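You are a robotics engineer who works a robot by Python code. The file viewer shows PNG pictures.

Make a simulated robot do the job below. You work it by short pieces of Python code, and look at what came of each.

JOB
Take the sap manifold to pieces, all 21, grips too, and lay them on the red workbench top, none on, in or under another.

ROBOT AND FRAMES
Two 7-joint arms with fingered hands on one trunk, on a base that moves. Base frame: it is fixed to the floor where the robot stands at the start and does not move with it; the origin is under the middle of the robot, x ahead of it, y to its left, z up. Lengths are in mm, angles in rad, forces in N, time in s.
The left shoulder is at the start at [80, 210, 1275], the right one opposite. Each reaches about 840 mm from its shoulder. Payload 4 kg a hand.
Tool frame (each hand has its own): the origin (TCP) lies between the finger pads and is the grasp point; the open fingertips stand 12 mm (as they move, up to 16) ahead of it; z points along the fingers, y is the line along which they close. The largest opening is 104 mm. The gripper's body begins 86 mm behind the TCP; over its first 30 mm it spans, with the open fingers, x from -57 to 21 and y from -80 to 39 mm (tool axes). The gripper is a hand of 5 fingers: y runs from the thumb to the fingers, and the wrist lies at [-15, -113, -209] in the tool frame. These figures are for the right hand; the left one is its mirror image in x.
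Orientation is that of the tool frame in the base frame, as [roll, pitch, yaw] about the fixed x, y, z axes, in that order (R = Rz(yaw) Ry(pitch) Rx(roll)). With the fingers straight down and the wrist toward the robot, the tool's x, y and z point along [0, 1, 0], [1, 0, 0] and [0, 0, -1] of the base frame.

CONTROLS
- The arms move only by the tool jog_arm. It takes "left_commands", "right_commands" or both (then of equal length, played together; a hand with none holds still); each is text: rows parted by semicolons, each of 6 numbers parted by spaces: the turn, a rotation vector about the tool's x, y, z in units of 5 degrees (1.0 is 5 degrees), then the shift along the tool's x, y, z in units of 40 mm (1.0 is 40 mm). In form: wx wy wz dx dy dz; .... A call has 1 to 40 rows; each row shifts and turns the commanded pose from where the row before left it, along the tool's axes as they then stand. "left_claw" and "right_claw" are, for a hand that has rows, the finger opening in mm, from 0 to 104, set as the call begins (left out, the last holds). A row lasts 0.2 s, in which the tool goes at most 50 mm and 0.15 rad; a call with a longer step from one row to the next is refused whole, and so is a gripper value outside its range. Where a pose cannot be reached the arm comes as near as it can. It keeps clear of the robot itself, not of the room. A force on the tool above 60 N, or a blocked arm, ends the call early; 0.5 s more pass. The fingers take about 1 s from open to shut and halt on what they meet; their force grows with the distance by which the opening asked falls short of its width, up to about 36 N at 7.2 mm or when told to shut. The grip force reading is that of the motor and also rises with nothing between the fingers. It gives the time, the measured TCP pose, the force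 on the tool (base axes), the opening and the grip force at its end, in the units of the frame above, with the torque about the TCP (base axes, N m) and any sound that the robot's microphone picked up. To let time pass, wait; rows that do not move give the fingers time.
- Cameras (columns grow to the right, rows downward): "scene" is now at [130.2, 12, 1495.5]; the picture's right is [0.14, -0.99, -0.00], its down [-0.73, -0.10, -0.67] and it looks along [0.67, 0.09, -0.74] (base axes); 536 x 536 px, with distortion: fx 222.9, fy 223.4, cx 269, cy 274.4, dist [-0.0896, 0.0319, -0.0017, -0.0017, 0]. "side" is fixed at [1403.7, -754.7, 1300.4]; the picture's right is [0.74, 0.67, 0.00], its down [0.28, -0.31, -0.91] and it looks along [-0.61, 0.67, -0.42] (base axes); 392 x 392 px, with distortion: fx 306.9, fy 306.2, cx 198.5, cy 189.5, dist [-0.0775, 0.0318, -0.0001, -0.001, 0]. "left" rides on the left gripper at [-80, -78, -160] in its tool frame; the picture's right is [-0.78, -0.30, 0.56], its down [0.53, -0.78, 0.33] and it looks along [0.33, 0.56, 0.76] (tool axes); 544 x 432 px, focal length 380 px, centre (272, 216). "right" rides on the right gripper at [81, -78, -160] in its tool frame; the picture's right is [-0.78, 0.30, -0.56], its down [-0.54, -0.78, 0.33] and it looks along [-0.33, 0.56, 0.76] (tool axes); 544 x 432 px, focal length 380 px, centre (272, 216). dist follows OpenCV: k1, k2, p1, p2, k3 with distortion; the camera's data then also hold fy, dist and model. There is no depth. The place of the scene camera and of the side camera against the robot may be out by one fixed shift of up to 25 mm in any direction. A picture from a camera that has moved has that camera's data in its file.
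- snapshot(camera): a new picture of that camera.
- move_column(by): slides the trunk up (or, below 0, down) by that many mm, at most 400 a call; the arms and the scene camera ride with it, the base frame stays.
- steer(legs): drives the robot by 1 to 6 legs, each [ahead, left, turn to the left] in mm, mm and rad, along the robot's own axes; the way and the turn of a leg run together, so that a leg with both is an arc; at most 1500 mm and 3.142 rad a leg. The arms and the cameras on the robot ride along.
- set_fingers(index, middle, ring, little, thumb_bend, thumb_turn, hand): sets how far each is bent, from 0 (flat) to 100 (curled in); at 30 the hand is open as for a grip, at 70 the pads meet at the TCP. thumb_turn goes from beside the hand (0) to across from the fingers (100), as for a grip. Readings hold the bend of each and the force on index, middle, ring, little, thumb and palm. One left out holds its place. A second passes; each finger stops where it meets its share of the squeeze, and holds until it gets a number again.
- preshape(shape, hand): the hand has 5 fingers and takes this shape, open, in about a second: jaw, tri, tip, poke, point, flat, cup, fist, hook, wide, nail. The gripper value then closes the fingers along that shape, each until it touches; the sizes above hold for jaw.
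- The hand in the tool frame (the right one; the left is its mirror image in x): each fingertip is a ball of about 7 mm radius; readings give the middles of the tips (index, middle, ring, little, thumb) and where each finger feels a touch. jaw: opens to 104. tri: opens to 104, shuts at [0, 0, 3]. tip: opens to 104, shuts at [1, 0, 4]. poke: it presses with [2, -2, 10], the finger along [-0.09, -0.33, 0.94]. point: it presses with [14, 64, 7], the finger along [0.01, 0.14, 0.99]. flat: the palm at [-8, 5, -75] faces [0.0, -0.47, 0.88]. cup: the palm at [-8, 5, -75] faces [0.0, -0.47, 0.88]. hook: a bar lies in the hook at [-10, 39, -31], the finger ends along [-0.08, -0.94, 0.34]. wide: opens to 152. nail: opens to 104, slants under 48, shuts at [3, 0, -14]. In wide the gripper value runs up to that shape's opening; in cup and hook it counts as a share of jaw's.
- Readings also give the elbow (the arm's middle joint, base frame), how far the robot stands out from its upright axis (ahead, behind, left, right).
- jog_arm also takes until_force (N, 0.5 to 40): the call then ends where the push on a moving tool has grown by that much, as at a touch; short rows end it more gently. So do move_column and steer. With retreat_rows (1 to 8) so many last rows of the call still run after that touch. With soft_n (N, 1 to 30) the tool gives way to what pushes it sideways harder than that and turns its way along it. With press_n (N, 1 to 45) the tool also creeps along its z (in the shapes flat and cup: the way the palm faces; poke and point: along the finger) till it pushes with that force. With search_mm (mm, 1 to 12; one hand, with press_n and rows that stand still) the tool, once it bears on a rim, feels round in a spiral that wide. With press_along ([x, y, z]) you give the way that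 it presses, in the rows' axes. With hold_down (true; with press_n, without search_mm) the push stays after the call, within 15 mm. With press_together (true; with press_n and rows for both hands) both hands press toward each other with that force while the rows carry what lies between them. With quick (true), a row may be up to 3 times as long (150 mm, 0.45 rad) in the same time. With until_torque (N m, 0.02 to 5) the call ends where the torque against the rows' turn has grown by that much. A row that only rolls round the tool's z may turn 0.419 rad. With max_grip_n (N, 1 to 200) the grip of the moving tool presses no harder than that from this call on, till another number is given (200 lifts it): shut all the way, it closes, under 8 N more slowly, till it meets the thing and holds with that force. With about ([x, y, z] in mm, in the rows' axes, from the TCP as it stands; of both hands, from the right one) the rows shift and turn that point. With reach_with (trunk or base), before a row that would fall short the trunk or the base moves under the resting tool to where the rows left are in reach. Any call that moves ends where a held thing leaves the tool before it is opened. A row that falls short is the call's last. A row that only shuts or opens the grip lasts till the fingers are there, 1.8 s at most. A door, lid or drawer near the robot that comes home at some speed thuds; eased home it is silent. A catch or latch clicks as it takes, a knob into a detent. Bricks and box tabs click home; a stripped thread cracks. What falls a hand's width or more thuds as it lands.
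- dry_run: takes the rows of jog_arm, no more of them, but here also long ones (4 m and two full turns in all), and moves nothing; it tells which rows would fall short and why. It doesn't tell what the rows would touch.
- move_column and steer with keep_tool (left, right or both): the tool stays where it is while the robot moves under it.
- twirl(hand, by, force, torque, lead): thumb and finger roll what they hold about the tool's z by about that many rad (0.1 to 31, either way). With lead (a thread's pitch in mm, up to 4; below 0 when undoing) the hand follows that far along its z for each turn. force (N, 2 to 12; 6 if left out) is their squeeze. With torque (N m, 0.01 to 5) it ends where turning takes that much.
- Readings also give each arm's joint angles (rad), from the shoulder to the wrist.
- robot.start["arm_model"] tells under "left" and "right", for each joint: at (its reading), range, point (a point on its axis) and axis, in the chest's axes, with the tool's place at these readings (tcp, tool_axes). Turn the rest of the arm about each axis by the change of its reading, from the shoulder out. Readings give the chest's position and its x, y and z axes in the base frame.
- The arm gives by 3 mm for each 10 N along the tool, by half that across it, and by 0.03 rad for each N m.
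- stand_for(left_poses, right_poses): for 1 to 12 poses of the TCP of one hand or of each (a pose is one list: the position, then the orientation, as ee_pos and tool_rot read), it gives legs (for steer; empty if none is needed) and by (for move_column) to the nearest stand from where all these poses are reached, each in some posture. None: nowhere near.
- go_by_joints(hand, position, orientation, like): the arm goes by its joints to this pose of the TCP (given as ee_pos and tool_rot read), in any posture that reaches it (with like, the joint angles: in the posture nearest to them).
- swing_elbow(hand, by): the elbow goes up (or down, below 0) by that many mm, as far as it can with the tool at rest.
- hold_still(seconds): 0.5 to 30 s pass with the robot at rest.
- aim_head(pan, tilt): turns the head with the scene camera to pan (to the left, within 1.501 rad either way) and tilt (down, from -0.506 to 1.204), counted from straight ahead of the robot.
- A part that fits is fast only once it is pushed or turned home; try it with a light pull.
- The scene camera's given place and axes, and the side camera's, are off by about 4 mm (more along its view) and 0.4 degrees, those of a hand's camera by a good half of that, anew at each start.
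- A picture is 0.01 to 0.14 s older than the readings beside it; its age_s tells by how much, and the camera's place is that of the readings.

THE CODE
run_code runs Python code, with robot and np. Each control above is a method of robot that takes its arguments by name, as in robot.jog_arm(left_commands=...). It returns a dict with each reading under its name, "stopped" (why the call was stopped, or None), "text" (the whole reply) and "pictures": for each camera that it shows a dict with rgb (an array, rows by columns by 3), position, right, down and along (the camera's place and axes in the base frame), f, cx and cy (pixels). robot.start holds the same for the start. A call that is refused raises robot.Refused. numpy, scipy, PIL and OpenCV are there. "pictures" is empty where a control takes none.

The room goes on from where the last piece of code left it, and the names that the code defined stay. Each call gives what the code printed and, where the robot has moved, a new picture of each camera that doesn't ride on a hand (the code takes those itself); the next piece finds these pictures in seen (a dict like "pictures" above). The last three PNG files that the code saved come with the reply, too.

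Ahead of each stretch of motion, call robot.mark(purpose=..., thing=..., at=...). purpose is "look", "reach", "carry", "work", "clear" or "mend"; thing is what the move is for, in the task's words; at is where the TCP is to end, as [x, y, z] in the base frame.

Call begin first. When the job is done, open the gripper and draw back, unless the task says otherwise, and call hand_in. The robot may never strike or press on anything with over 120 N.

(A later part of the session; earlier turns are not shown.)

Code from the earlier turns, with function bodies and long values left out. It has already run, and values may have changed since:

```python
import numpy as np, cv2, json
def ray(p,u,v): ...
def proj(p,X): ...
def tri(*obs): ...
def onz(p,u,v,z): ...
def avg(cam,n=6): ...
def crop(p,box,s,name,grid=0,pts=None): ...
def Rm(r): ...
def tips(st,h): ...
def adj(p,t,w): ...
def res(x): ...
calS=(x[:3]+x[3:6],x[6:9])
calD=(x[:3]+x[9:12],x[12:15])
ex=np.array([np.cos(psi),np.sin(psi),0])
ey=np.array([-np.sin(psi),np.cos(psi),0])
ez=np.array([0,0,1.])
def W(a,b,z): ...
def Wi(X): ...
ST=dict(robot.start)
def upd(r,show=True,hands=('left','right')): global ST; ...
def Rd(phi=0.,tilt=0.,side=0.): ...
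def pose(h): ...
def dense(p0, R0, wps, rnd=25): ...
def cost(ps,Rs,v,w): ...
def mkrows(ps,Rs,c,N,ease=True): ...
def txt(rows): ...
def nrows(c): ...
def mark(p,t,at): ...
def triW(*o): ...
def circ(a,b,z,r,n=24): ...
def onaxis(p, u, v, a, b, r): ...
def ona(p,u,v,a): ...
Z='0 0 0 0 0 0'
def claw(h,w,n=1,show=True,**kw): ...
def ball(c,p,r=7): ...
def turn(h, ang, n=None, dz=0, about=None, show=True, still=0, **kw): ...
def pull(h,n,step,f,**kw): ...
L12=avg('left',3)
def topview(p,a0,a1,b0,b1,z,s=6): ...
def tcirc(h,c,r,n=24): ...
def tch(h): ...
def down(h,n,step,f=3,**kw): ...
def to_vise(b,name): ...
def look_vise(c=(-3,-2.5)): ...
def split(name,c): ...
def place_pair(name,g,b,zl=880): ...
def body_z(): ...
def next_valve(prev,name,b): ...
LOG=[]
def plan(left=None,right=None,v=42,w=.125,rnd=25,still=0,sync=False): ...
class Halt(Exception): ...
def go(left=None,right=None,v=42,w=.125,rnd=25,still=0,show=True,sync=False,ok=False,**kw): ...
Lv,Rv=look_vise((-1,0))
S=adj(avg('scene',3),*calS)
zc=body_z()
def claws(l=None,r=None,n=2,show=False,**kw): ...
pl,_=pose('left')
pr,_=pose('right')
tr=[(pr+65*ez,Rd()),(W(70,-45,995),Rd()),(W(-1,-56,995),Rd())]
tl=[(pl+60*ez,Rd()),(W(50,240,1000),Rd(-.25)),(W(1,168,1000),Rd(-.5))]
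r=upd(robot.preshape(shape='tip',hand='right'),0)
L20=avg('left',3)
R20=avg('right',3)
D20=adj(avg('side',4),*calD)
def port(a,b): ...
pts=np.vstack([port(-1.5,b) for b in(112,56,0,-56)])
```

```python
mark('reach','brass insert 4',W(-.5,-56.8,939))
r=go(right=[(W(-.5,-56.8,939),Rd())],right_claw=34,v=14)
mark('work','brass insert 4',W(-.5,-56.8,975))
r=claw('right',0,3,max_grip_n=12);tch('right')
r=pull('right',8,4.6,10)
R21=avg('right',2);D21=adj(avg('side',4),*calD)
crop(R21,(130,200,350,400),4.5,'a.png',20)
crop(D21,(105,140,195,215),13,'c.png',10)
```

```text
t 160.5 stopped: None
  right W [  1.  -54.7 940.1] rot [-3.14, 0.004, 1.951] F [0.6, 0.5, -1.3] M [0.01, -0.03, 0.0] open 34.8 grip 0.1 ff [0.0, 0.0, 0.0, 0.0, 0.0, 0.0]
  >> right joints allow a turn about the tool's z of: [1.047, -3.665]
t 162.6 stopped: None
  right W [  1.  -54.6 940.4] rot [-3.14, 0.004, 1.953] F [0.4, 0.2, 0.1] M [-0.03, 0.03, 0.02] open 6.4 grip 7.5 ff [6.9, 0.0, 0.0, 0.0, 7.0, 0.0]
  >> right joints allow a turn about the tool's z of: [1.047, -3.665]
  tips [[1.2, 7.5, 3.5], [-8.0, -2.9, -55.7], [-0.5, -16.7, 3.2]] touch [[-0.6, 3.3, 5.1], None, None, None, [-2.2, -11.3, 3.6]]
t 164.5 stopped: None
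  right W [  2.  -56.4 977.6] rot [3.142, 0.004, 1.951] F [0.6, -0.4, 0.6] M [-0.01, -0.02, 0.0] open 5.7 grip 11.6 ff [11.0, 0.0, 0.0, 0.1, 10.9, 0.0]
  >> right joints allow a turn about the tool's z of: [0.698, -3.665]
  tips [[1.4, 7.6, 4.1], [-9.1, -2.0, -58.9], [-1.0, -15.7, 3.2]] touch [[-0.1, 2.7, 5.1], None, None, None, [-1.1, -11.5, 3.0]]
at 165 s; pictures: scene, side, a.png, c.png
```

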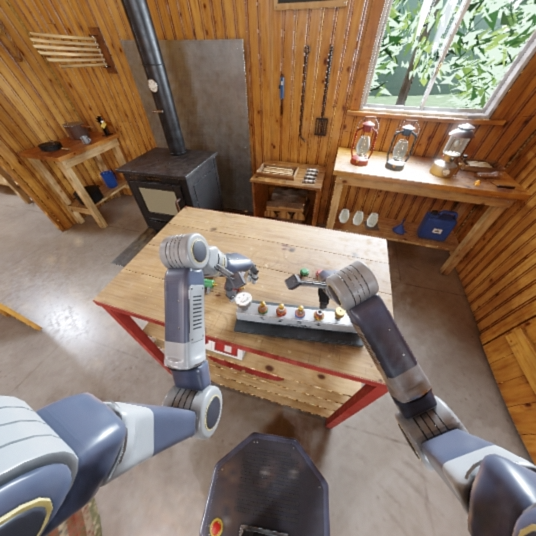

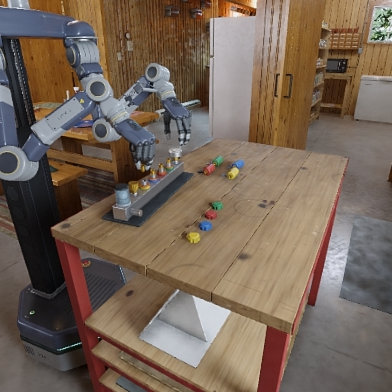

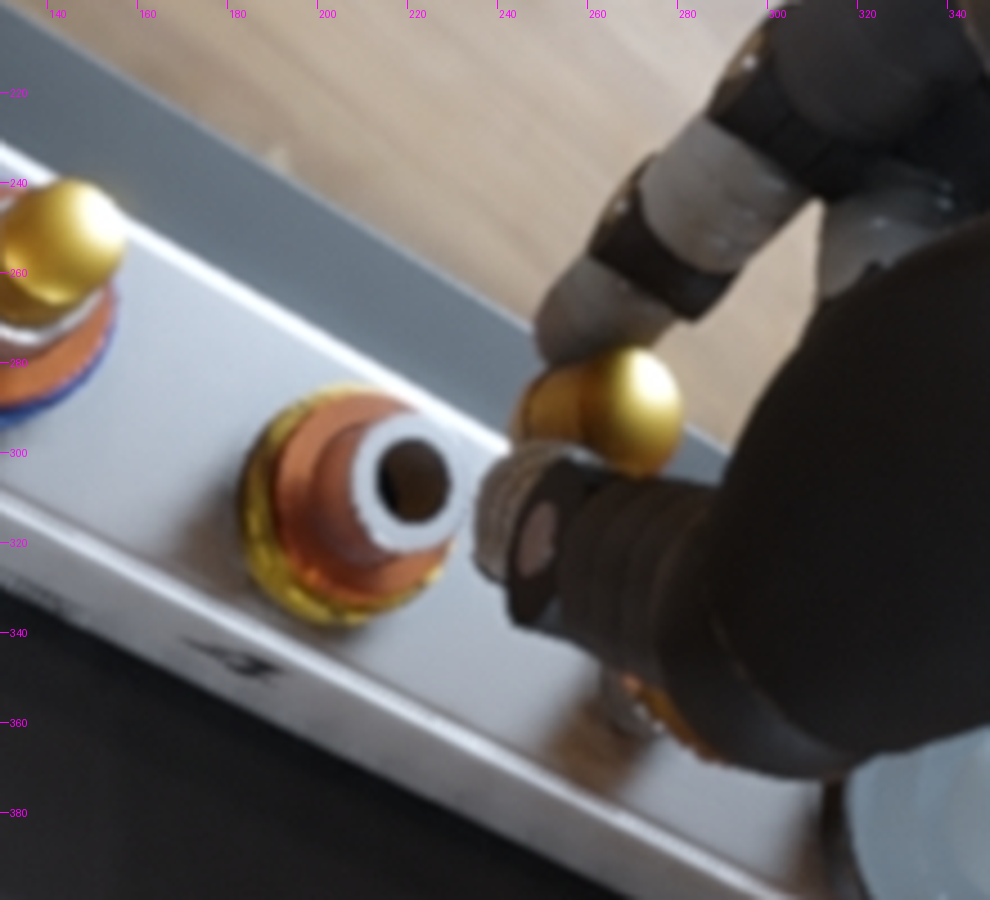

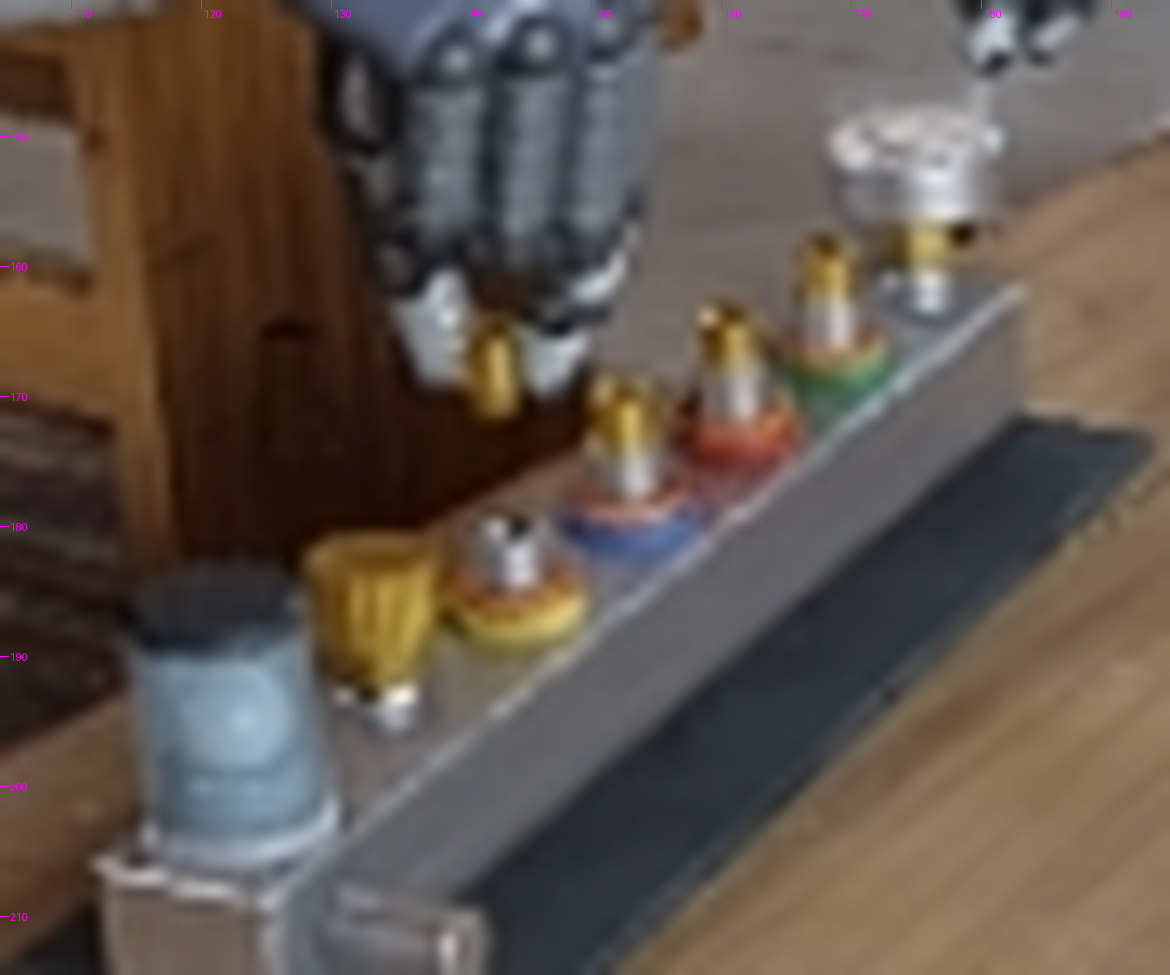

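```python
mark('carry','brass insert 4',W(105,-190,876))
r=go(right=[(W(60,-85,980),Rd()),(W(108,-190,930),Rd()),(W(108,-190,886),Rd())])
D22=adj(avg('side',4),*calD);uv=proj(D22,pose('right')[0])[0].astype(int)
crop(D22,(uv[0]-25,uv[1]-25,uv[0]+25,uv[1]+20),16,'b.png',10)
r=down('right',8,2,f=2.5);tch('right')
R21=avg('right',2)
crop(R21,(180,200,350,400),4.5,'a.png',20)
```

```text
t 166.3 stopped: None
  right W [ 107.2 -189.6  883.1] rot [-3.137, -0.004, 1.953] F [-0.5, 0.8, 0.4] M [0.01, 0.0, -0.02] open 5.8 grip 11.7 ff [11.7, 0.0, 0.0, 0.0, 11.5, 0.1]
  >> right joints allow a turn about the tool's z of: [1.92, -1.571]
t 168.2 stopped: stopped in row 7 (right hand): the force on the tool changed by as much as was asked; the commanded pose now lies on the row's line, as far along as the tool got
  right W [ 108.  -188.4  876.8] rot [-3.137, -0.002, 1.953] F [-0.4, -0.3, 1.5] M [0.05, 0.02, 0.0] open 5.8 grip 12.0 ff [11.8, 0.0, 0.0, 0.1, 11.7, 0.1]
  >> right joints allow a turn about the tool's z of: [1.92, -1.571]
  >> stopped in row 7 (right hand): the force on the tool changed by as much as was asked; the commanded pose now lies on the row's line, as far along as the tool got
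  tips [[1.4, 7.6, 4.1], [-9.1, -2.0, -58.9], [0.1, -15.0, 3.4]] touch [[-0.2, 4.1, 4.1], None, None, None, [-0.3, -10.6, 3.5]]
at 168 s; pictures: scene, side, b.png, a.png
```

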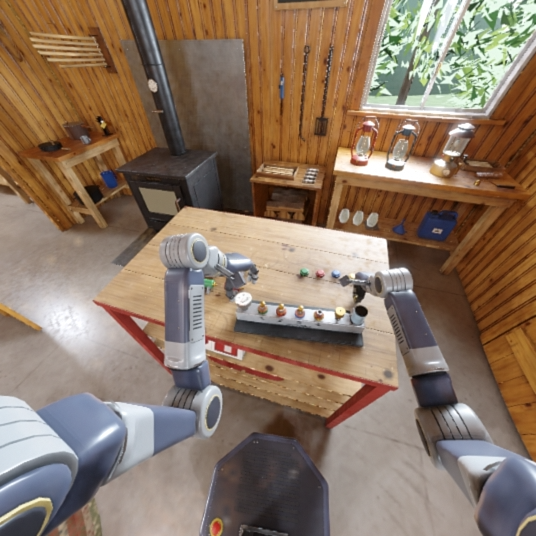

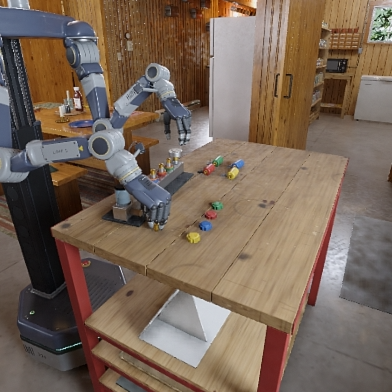

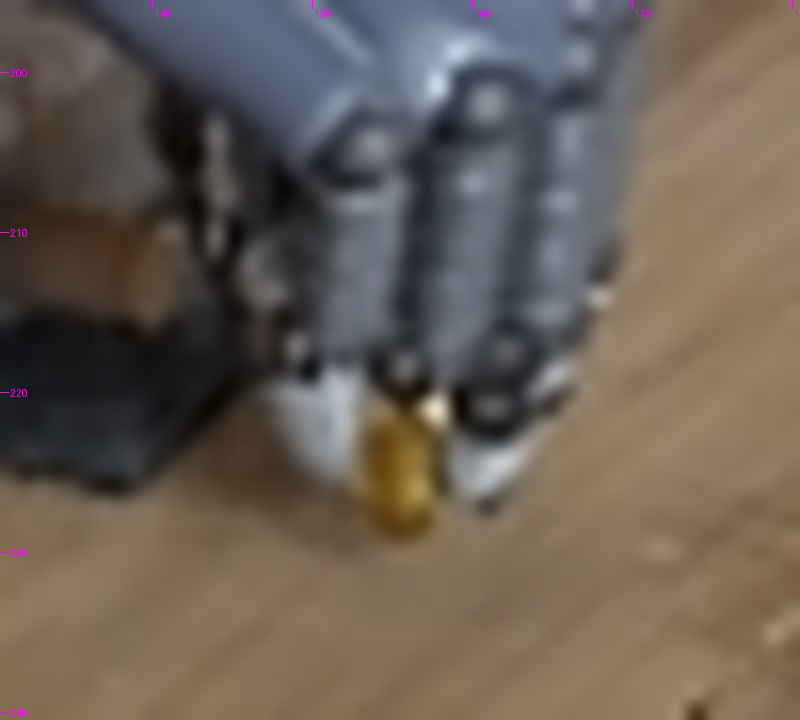

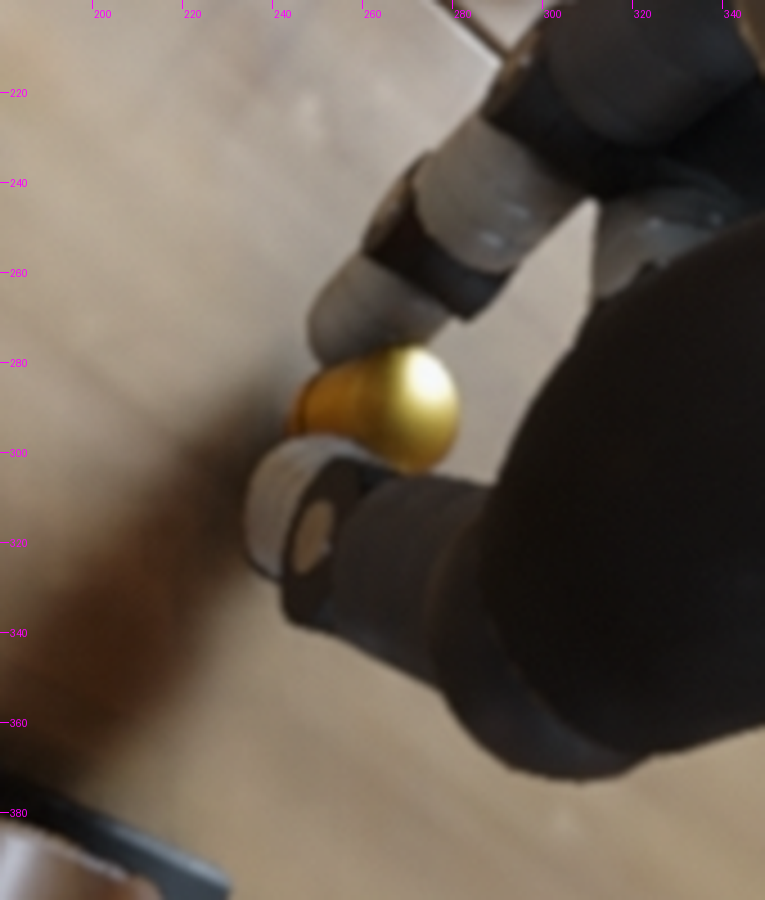

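```python
pr,_=pose('right')
mark('clear','brass insert 4',pr+50*ez)
claws(r=32)
tl=[(W(0,167.5,985),Rd(-2.4)),(W(-1,167.5,952),Rd(-2.5))]
tr=[(pr+55*ez,Rd()),(W(60,-110,985),Rd())]
a=plan(tl,tr);print(robot.dry_run(**a)['text'].split('\n')[0])
test=[(W(0,167.5,985),Rd(-2.4)),(W(-1,167.5,952),Rd(-2.5)),(W(-1,167.5,952),Rd(-1)),(W(-1,167.5,952),Rd(.6))]
print(robot.dry_run(**plan(test,w=.3))['text'])
```

```text
every row is in reach
every row is in reach
left fingertips at the last pose, as now bent (base frame): [[676.0, -22.0, 947.0], [662.0, -12.0, 947.0], [621.0, -42.0, 1006.0], [611.0, -37.0, 1013.0], [623.0, -84.0, 948.0]]
at 170 s; pictures: scene, side
```

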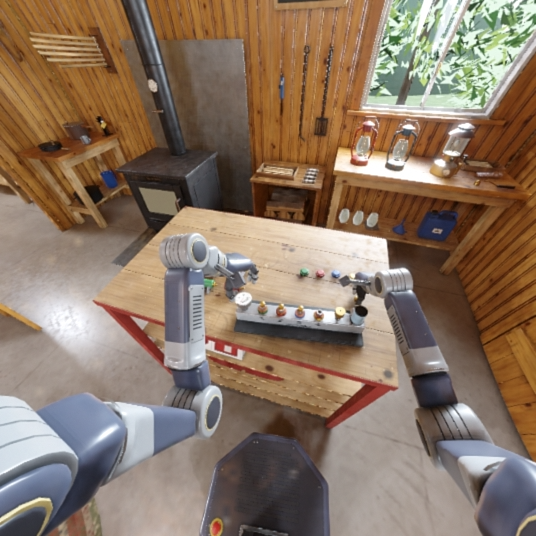

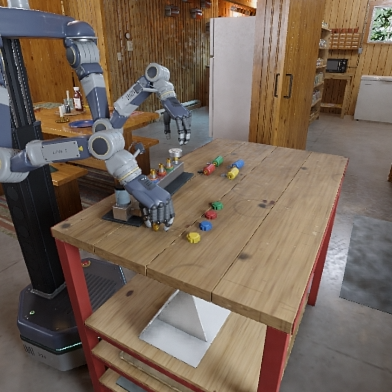

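```python
GC=W(-.7,167.6,952)
def tcp_for(C,phi,off=(0,-2.5)): 
    R=Rd(phi);return C-R@np.array([off[0],off[1],0])
mark('reach','vacuum gauge',GC)
tl=[(tcp_for(GC,-1.8)+38*ez,Rd(-1.8)),(tcp_for(GC,-2.4)+22*ez,Rd(-2.4)),(tcp_for(GC,-2.4),Rd(-2.4))]
tr=[(pr+55*ez,Rd()),(W(90,-160,975),Rd())]
r=go(tl,tr,left_claw=60,w=.135,v=25)
mark('work','vacuum gauge',GC+5*ez)
r=claw('left',0,3,max_grip_n=18);tch('left')
r=turn('left',3.0,n=22,about=[0,-2.5,0],press_n=4,press_along=[0,0,-1]);tch('left')
L=avg('left',1);crop(L,(150,130,544,432),3,'a.png',20)
D21=adj(avg('side',3),*calD);crop(D21,(100,130,210,245),9,'c.png',10)
```

```text
t 173.8 stopped: None
  left W [ -3.  166.2 950.8] rot [3.141, 0.0, -0.45] F [0.4, 0.5, 0.7] M [-0.02, -0.02, 0.02] open 58.0 grip 0.0 ff [0.0, 0.0, 0.0, 0.0, 0.0, 0.0]
  right W [  89.4 -159.3  973.9] rot [-3.137, -0.002, 1.953] F [0.7, -0.5, -0.3] M [0.0, -0.01, 0.0] open 34.1 grip 0.1 ff [0.0, 0.0, 0.0, 0.0, 0.0, 0.0]
  >> left joints allow a turn about the tool's z of: [1.222, -3.316]
  >> right joints allow a turn about the tool's z of: [2.443, -2.094]
t 175.9 stopped: None
  left W [ -3.1 165.7 951.2] rot [3.141, 0.0, -0.45] F [0.4, -0.9, 0.5] M [-0.01, 0.04, -0.01] open 37.0 grip 17.9 ff [8.1, 9.1, 0.1, 0.0, 17.2, 0.0]
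  >> left joints allow a turn about the tool's z of: [1.222, -3.316]
  tips [[-9.7, 23.7, 3.3], [9.2, 23.8, 3.9], [-0.2, -31.8, 3.7]] touch [[-6.5, 20.0, 4.4], [6.6, 20.3, 3.5], None, None, [-1.2, -26.9, 2.4]]
t 180.8 stopped: None
  left W [  2.2 167.9 951.2] rot [3.136, 0.004, 2.554] F [3.7, -0.6, -3.4] M [-0.01, -0.01, -0.01] open 36.8 grip 17.8 ff [10.0, 9.2, 0.1, 0.0, 16.5, 0.0]
  >> left joints allow a turn about the tool's z of: [4.189, -0.349]
  tips [[-9.3, 24.0, 3.6], [8.4, 24.1, 4.0], [-1.1, -30.8, 2.7]] touch [[-6.8, 19.7, 4.3], [7.5, 19.0, 4.6], None, None, [-1.3, -26.1, 3.7]]
at 181 s; pictures: scene, side, a.png, c.png
```

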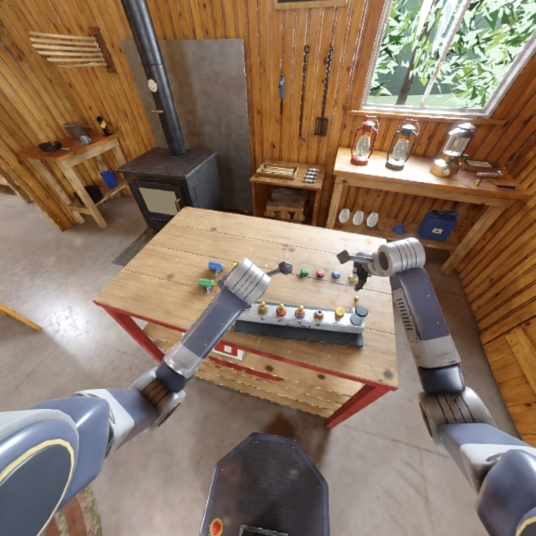

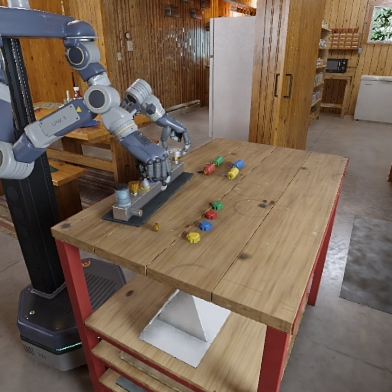

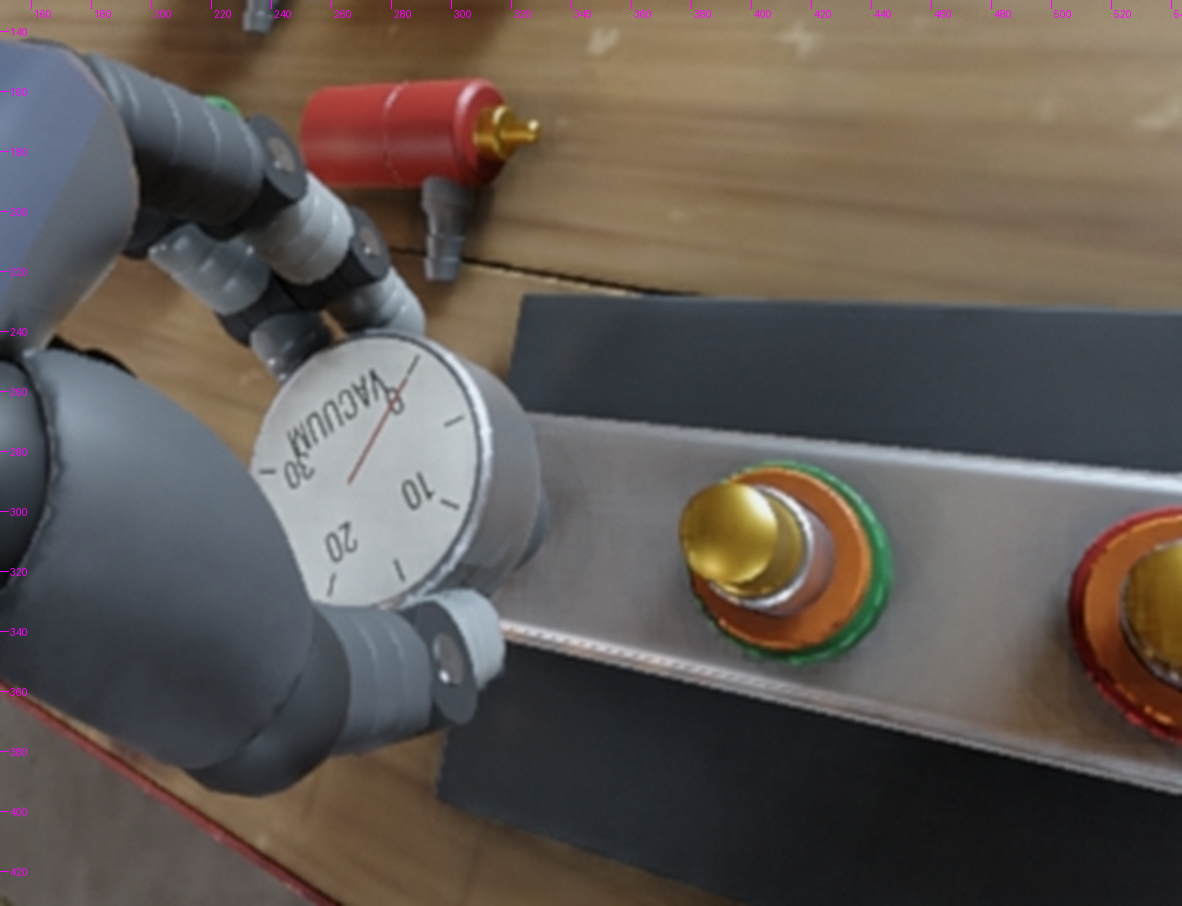

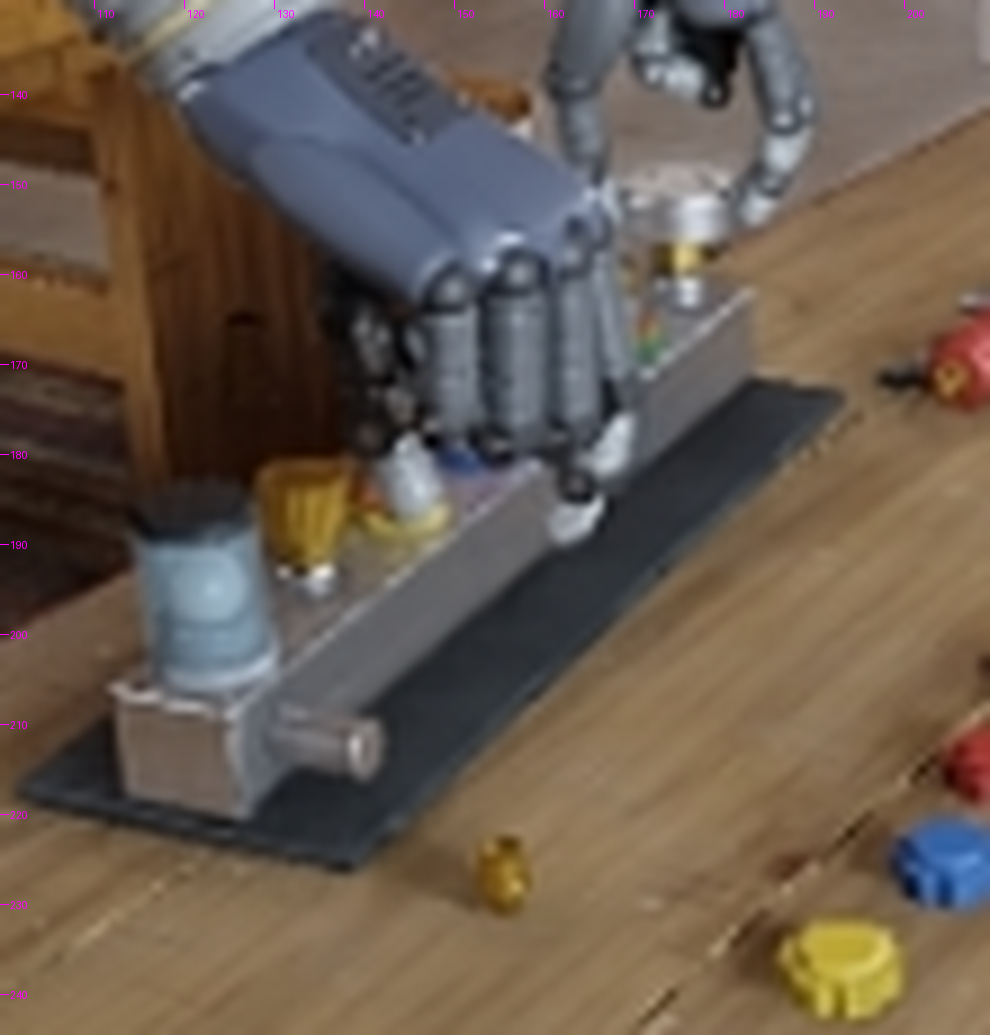

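```python
def phi_of(h):
    y=pose(h)[1][:,1];return np.arctan2(y@ey,y@ex)
def rewind(h,C,phi0,ang,opening,off=(0,-2.5)):
    # open, roll back by ang about the part's axis, ending with the pinch centre on C
    claws(**{h[0]:opening},n=1)
    p,R=pose(h);c=p+R@np.array([off[0],off[1],0]);d=C-c
    dphi=(phi_of(h)-phi0-ang+np.pi)%(2*np.pi)-np.pi
    tot=ang+dphi
    rows=[np.concatenate([[0,0,0],R.T@d/40])] if np.linalg.norm(d)>1.5 else []
    n=int(np.ceil(tot/.33))+1;wt=np.ones(n);wt[0]=wt[-1]=.5;wt/=wt.sum()
    rows+=[np.array([0,0,tot*k/np.radians(5),0,0,0]) for k in wt]
    r=robot.jog_arm(**{h+'_commands':txt(rows)},about=[off[0],off[1],0],until_torque=.6);LOG.append(r['text']);upd(r,1,[h])
    if r['stopped']: raise Halt(r['stopped'])
def stroke(h,ang,grip,off=(0,-2.5),pullf=4,step=.25):
    claw(h,0,2,show=False,max_grip_n=grip);tch(h)
    z0=pose(h)[0][2]
    r=turn(h,ang,n=int(np.ceil(ang/step)),about=[off[0],off[1],0],press_n=pullf,press_along=[0,0,-1]);LOG.append(r['text'])
    dz=pose(h)[0][2]-z0;print('  rose',round(dz,1));return r,dz
mark('work','vacuum gauge',GC+5*ez)
rewind('left',GC,-2.4,3.0,59)
r,dz=stroke('left',3.0,18)
L=avg('left',1);crop(L,(150,130,544,432),2.5,'a.png',20)
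D21=adj(avg('side',3),*calD);crop(D21,(150,130,210,185),14,'c.png',10)
```

```text
t 185.4 stopped: None
  left W [ -2.9 166.2 952.1] rot [3.141, 0.0, -0.453] F [0.7, -0.8, -0.2] M [0.0, 0.0, -0.02] open 58.9 grip 0.0 ff [0.1, 0.1, 0.1, 0.1, 0.0, 0.1]
  >> left joints allow a turn about the tool's z of: [1.222, -3.316]
  tips [[-8.7, 23.2, 3.9], [8.3, 23.9, 4.0], [-0.1, -31.6, 1.9]] touch [[-7.8, 19.5, 4.0], [7.8, 20.1, 4.0], None, None, [-0.2, -26.8, 3.9]]
t 189.8 stopped: None
  left W [  1.7 167.2 954.2] rot [3.139, 0.004, 2.546] F [4.7, -2.9, -4.9] M [-0.01, -0.02, -0.02] open 36.6 grip 18.0 ff [8.7, 8.3, 0.1, 0.1, 15.9, 0.1]
  >> left joints allow a turn about the tool's z of: [4.189, -0.349]
  rose 1.1
at 190 s; pictures: scene, side, a.png, c.png
```

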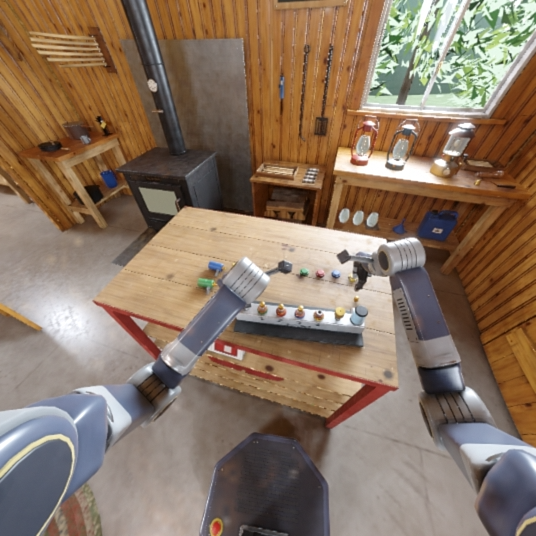

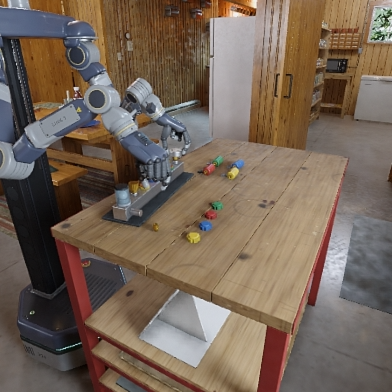

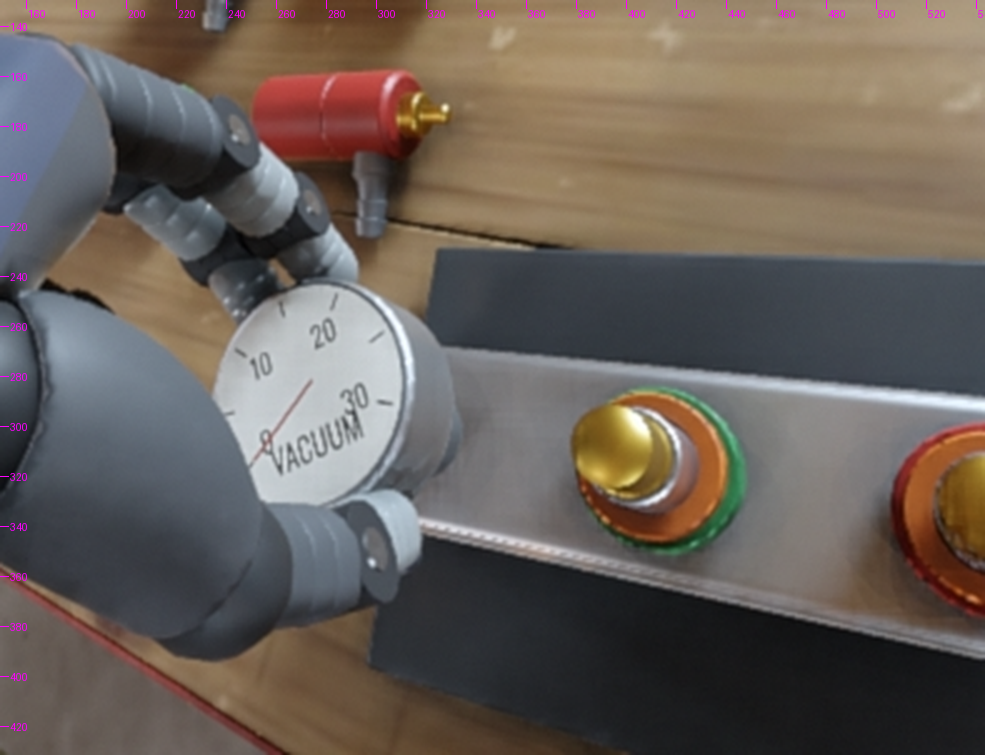

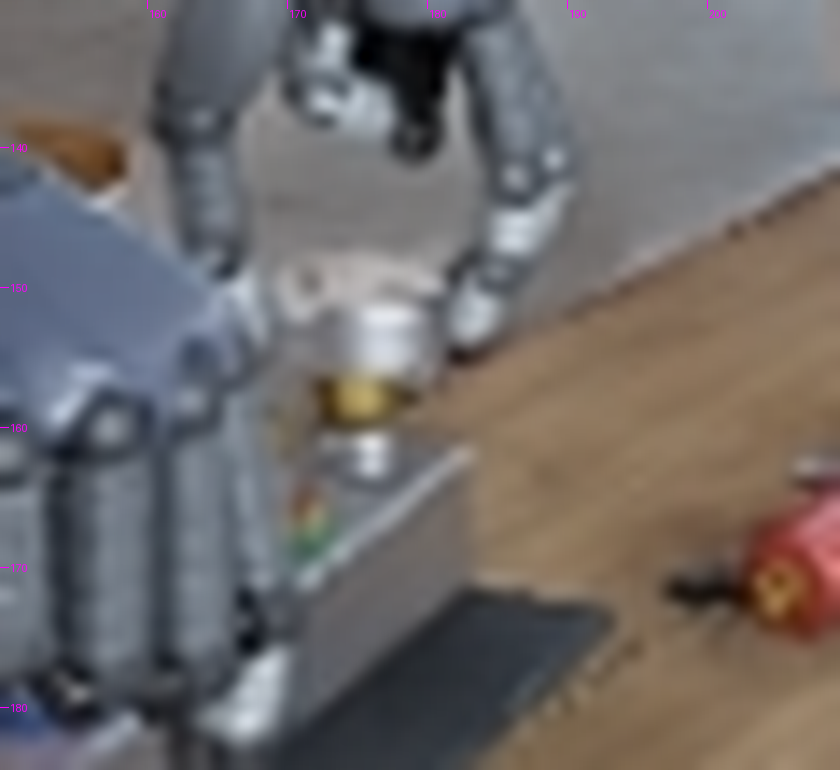

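```python
off=(0,-3.6);GC=W(-.5,167.3,953)
for k in range(3):
    rewind('left',GC+k*.7*ez,-2.4,3.0,60,off)
    r,dz=stroke('left',3.0,18,off)
    if dz>4 or r['stopped'] or 'heard' in r['text']: break
L=avg('left',1);crop(L,(150,130,544,432),2.5,'a.png',20)
D21=adj(avg('side',3),*calD);crop(D21,(150,120,210,185),13,'c.png',10)
```

```text
t 195.0 stopped: None
  left W [ -4.8 166.6 954.2] rot [-3.141, 0.0, -0.453] F [-0.8, 0.2, -0.2] M [-0.04, -0.05, 0.0] open 61.7 grip 0.0 ff [0.0, 0.0, 0.0, 0.0, 0.0, 0.0]
  >> left joints allow a turn about the tool's z of: [1.222, -3.316]
  tips [[-8.8, 23.1, 4.3], [8.9, 24.9, 3.9], [-0.3, -32.0, 2.4]] touch [[-7.1, 17.8, 3.8], [7.2, 19.9, 3.9], None, None, [-0.4, -26.5, 3.9]]
t 199.5 stopped: None
  left W [  3.2 168.1 955. ] rot [-3.138, 0.012, 2.555] F [6.5, -4.2, -4.7] M [-0.05, -0.01, -0.01] open 37.2 grip 18.2 ff [9.2, 7.7, 0.0, 0.0, 16.0, 0.1]
  >> left joints allow a turn about the tool's z of: [4.189, -0.349]
  rose 1.0
t 205.3 stopped: None
  left W [ -5.2 167.4 954.9] rot [3.136, 0.001, -0.465] F [0.3, -0.4, 0.3] M [0.02, 0.01, -0.01] open 60.4 grip 0.1 ff [0.1, 0.0, 0.1, 0.0, 0.0, 0.1]
  >> left joints allow a turn about the tool's z of: [1.222, -3.316]
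  tips [[-9.6, 21.5, 4.2], [9.2, 23.9, 4.5], [-1.2, -32.1, 2.9]] touch [[-6.0, 18.0, 3.6], [8.1, 19.6, 3.9], None, None, [1.5, -27.5, 3.2]]
t 209.9 stopped: None
  left W [  2.4 167.2 957.8] rot [3.135, 0.011, 2.534] F [9.3, -4.7, -4.8] M [0.06, -0.04, 0.03] open 34.7 grip 18.0 ff [11.1, 9.0, 0.0, 0.0, 17.5, 0.0]
  >> left joints allow a turn about the tool's z of: [4.189, -0.349]
  rose 2.7
t 215.5 stopped: None
  left W [ -8.3 168.9 954.9] rot [3.14, 0.002, -0.446] F [0.0, -0.6, -0.3] M [0.01, 0.0, 0.03] open 61.8 grip 0.0 ff [0.0, 0.0, 0.0, 0.0, 0.0, 0.1]
  >> left joints allow a turn about the tool's z of: [1.222, -3.316]
  tips [[-8.9, 21.0, 4.3], [8.9, 24.2, 4.2], [0.1, -32.4, 3.1]] touch [[-4.3, 16.5, 4.2], [8.8, 19.9, 4.3], None, None, [0.0, -26.1, 3.0]]
t 219.9 stopped: None
  left W [  3.1 165.8 958.1] rot [3.136, 0.013, 2.543] F [15.0, -9.7, -4.4] M [-0.02, 0.07, 0.01] open 35.3 grip 18.9 ff [10.6, 8.3, 0.1, 0.1, 17.9, 0.0]
  >> left joints allow a turn about the tool's z of: [4.189, -0.349]
  rose 3.6
at 220 s; pictures: scene, side, a.png, c.png
```

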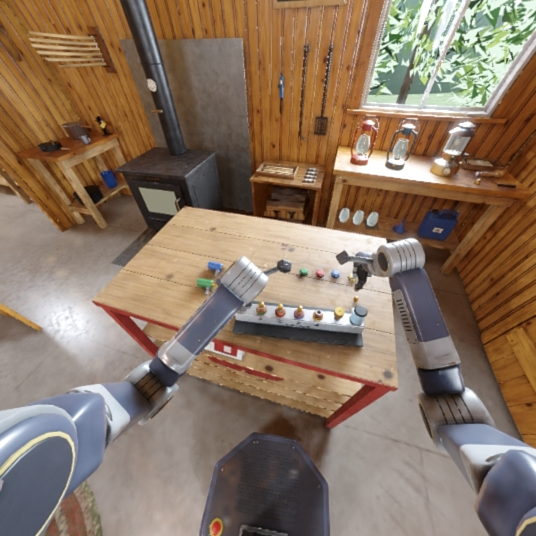

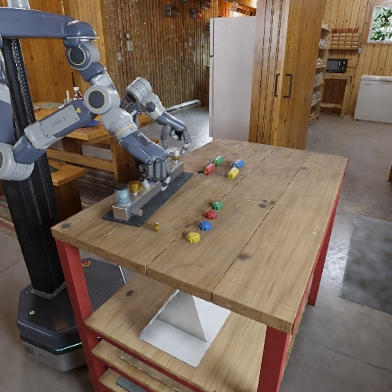

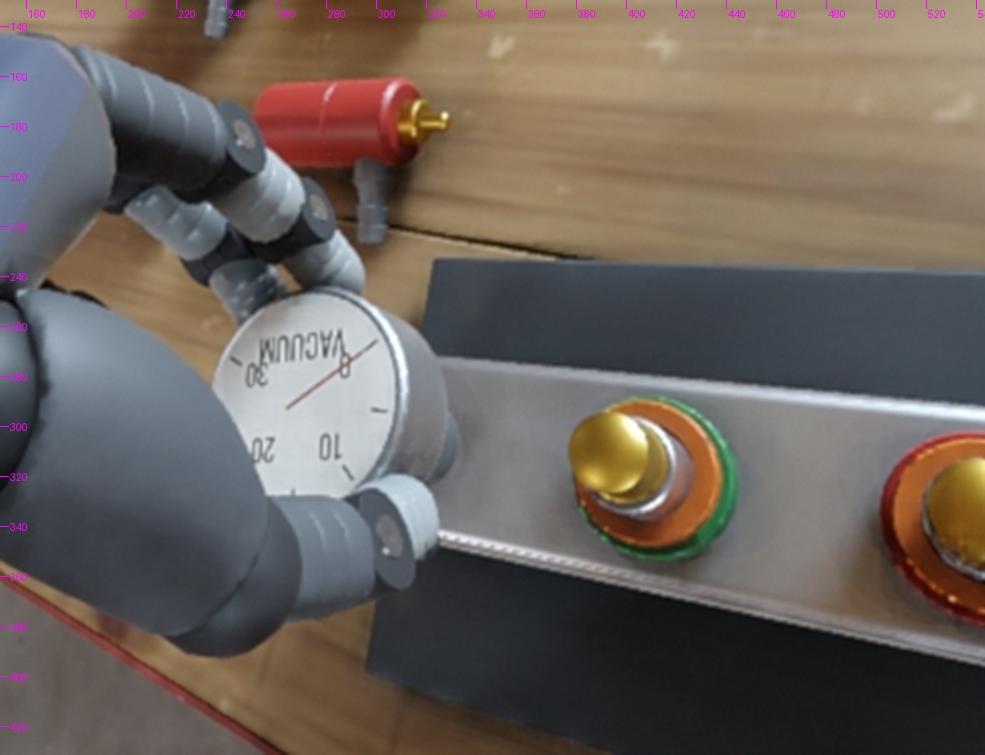

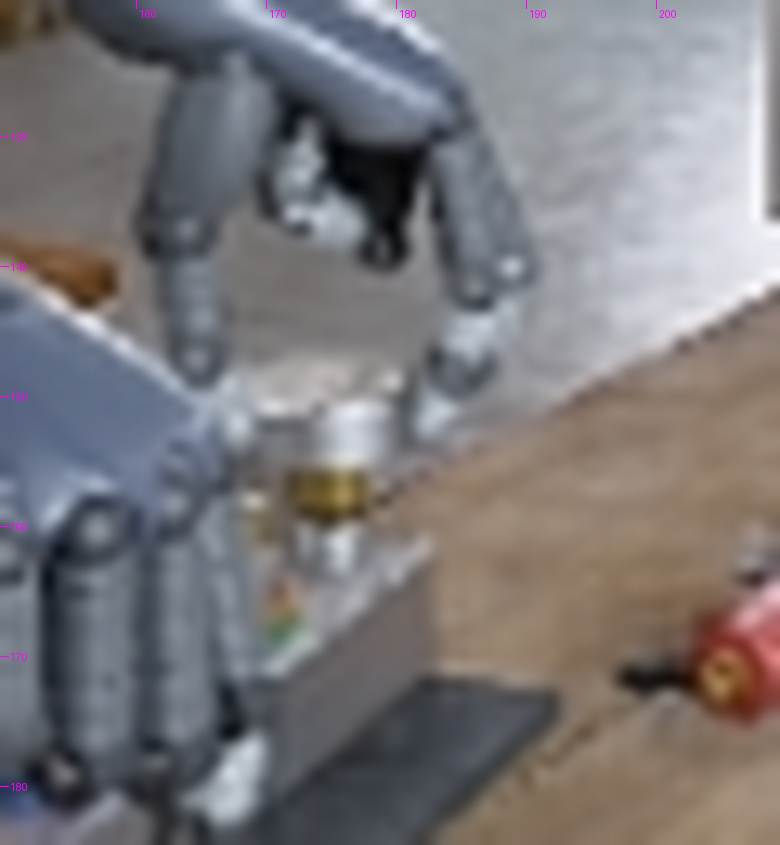

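```python
for uv in [(323,233),(296,397)]: print('plate',Wi(onz(L,*uv,867)))
print('before',[Wi(onz(L12,*uv,867)) for uv in [(318,228),(304,400)]])
def shift(h,d,n=2,show=True,**kw):
    R=pose(h)[1];row=np.concatenate([[0,0,0],R.T@np.array(d,float)/40/n])
    r=robot.jog_arm(**{h+'_commands':txt([row]*n+[np.zeros(6)]*kw.pop('still',0))},**kw);LOG.append(r['text']);return upd(r,show,[h])
mark('work','vacuum gauge',GC+25*ez)
F=np.array(ST['left_contact_force']);F[2]=0
r=shift('left',F*.33,still=2);tch('left')
```

```text
plate [ 57.6 196.6 867. ]
plate [-60.6 196.4 867. ]
before [array([ 60.2, 195.7, 867. ]), array([-59.6, 196. , 867. ])]
t 220.9 stopped: None
  left W [  3.4 166.  958.1] rot [-3.141, 0.005, 2.554] F [5.2, -3.5, -3.2] M [-0.01, -0.03, 0.08] open 35.3 grip 18.2 ff [8.4, 8.5, 0.1, 0.0, 17.3, 0.0]
  >> left joints allow a turn about the tool's z of: [4.189, -0.349]
  tips [[-9.6, 20.6, 4.2], [7.7, 24.3, 3.6], [-6.4, -29.4, 3.1]] touch [[-8.1, 18.1, 3.7], [7.2, 19.5, 4.1], None, None, [-5.0, -25.6, 3.7]]
at 221 s; pictures: scene, side
```

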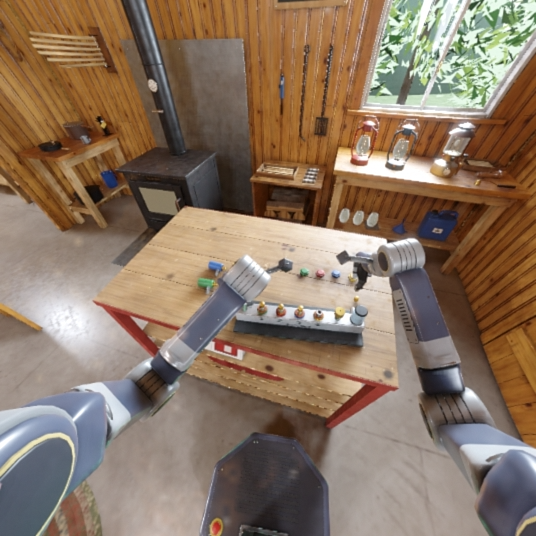

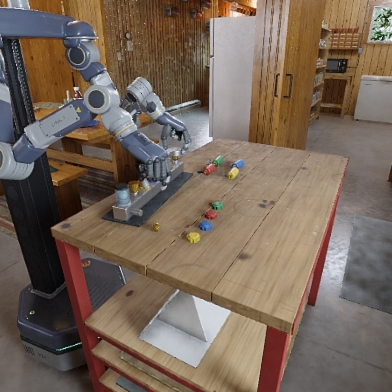

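```python
F=np.array(ST['left_contact_force']);F[2]=0
r=shift('left',F*.45,n=1,still=2)
r=pull('left',8,3,8)
L=avg('left',1);crop(L,(150,130,544,432),2.5,'a.png',20)
D21=adj(avg('side',3),*calD);crop(D21,(150,120,210,185),13,'c.png',10)
```

```text
t 221.6 stopped: None
  left W [  2.1 166.1 958.7] rot [3.141, 0.006, 2.555] F [2.0, -1.7, -4.9] M [-0.02, 0.01, 0.04] open 35.1 grip 18.3 ff [7.7, 9.7, 0.1, 0.0, 17.6, 0.0]
  >> left joints allow a turn about the tool's z of: [4.189, -0.349]
t 222.8 stopped: stopped in row 3 (left hand): the force on the tool changed by as much as was asked; the commanded pose now lies on the row's line, as far along as the tool got
  left W [  3.3 165.3 958.4] rot [-3.138, 0.002, 2.555] F [1.0, -2.6, -4.4] M [0.01, -0.03, 0.05] open 34.3 grip 18.1 ff [7.6, 9.4, 0.0, 0.0, 18.0, 0.1]
  >> left joints allow a turn about the tool's z of: [4.189, -0.349]
  >> stopped in row 3 (left hand): the force on the tool changed by as much as was asked; the commanded pose now lies on the row's line, as far along as the tool got
  tips [[-9.6, 20.6, 4.2], [7.7, 24.3, 3.6], [-3.9, -31.4, 3.6]] touch [[-7.6, 16.2, 4.6], [7.6, 20.1, 4.8], None, None, [-3.5, -26.5, 2.4]]
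at 223 s; pictures: scene, side, a.png, c.png
```

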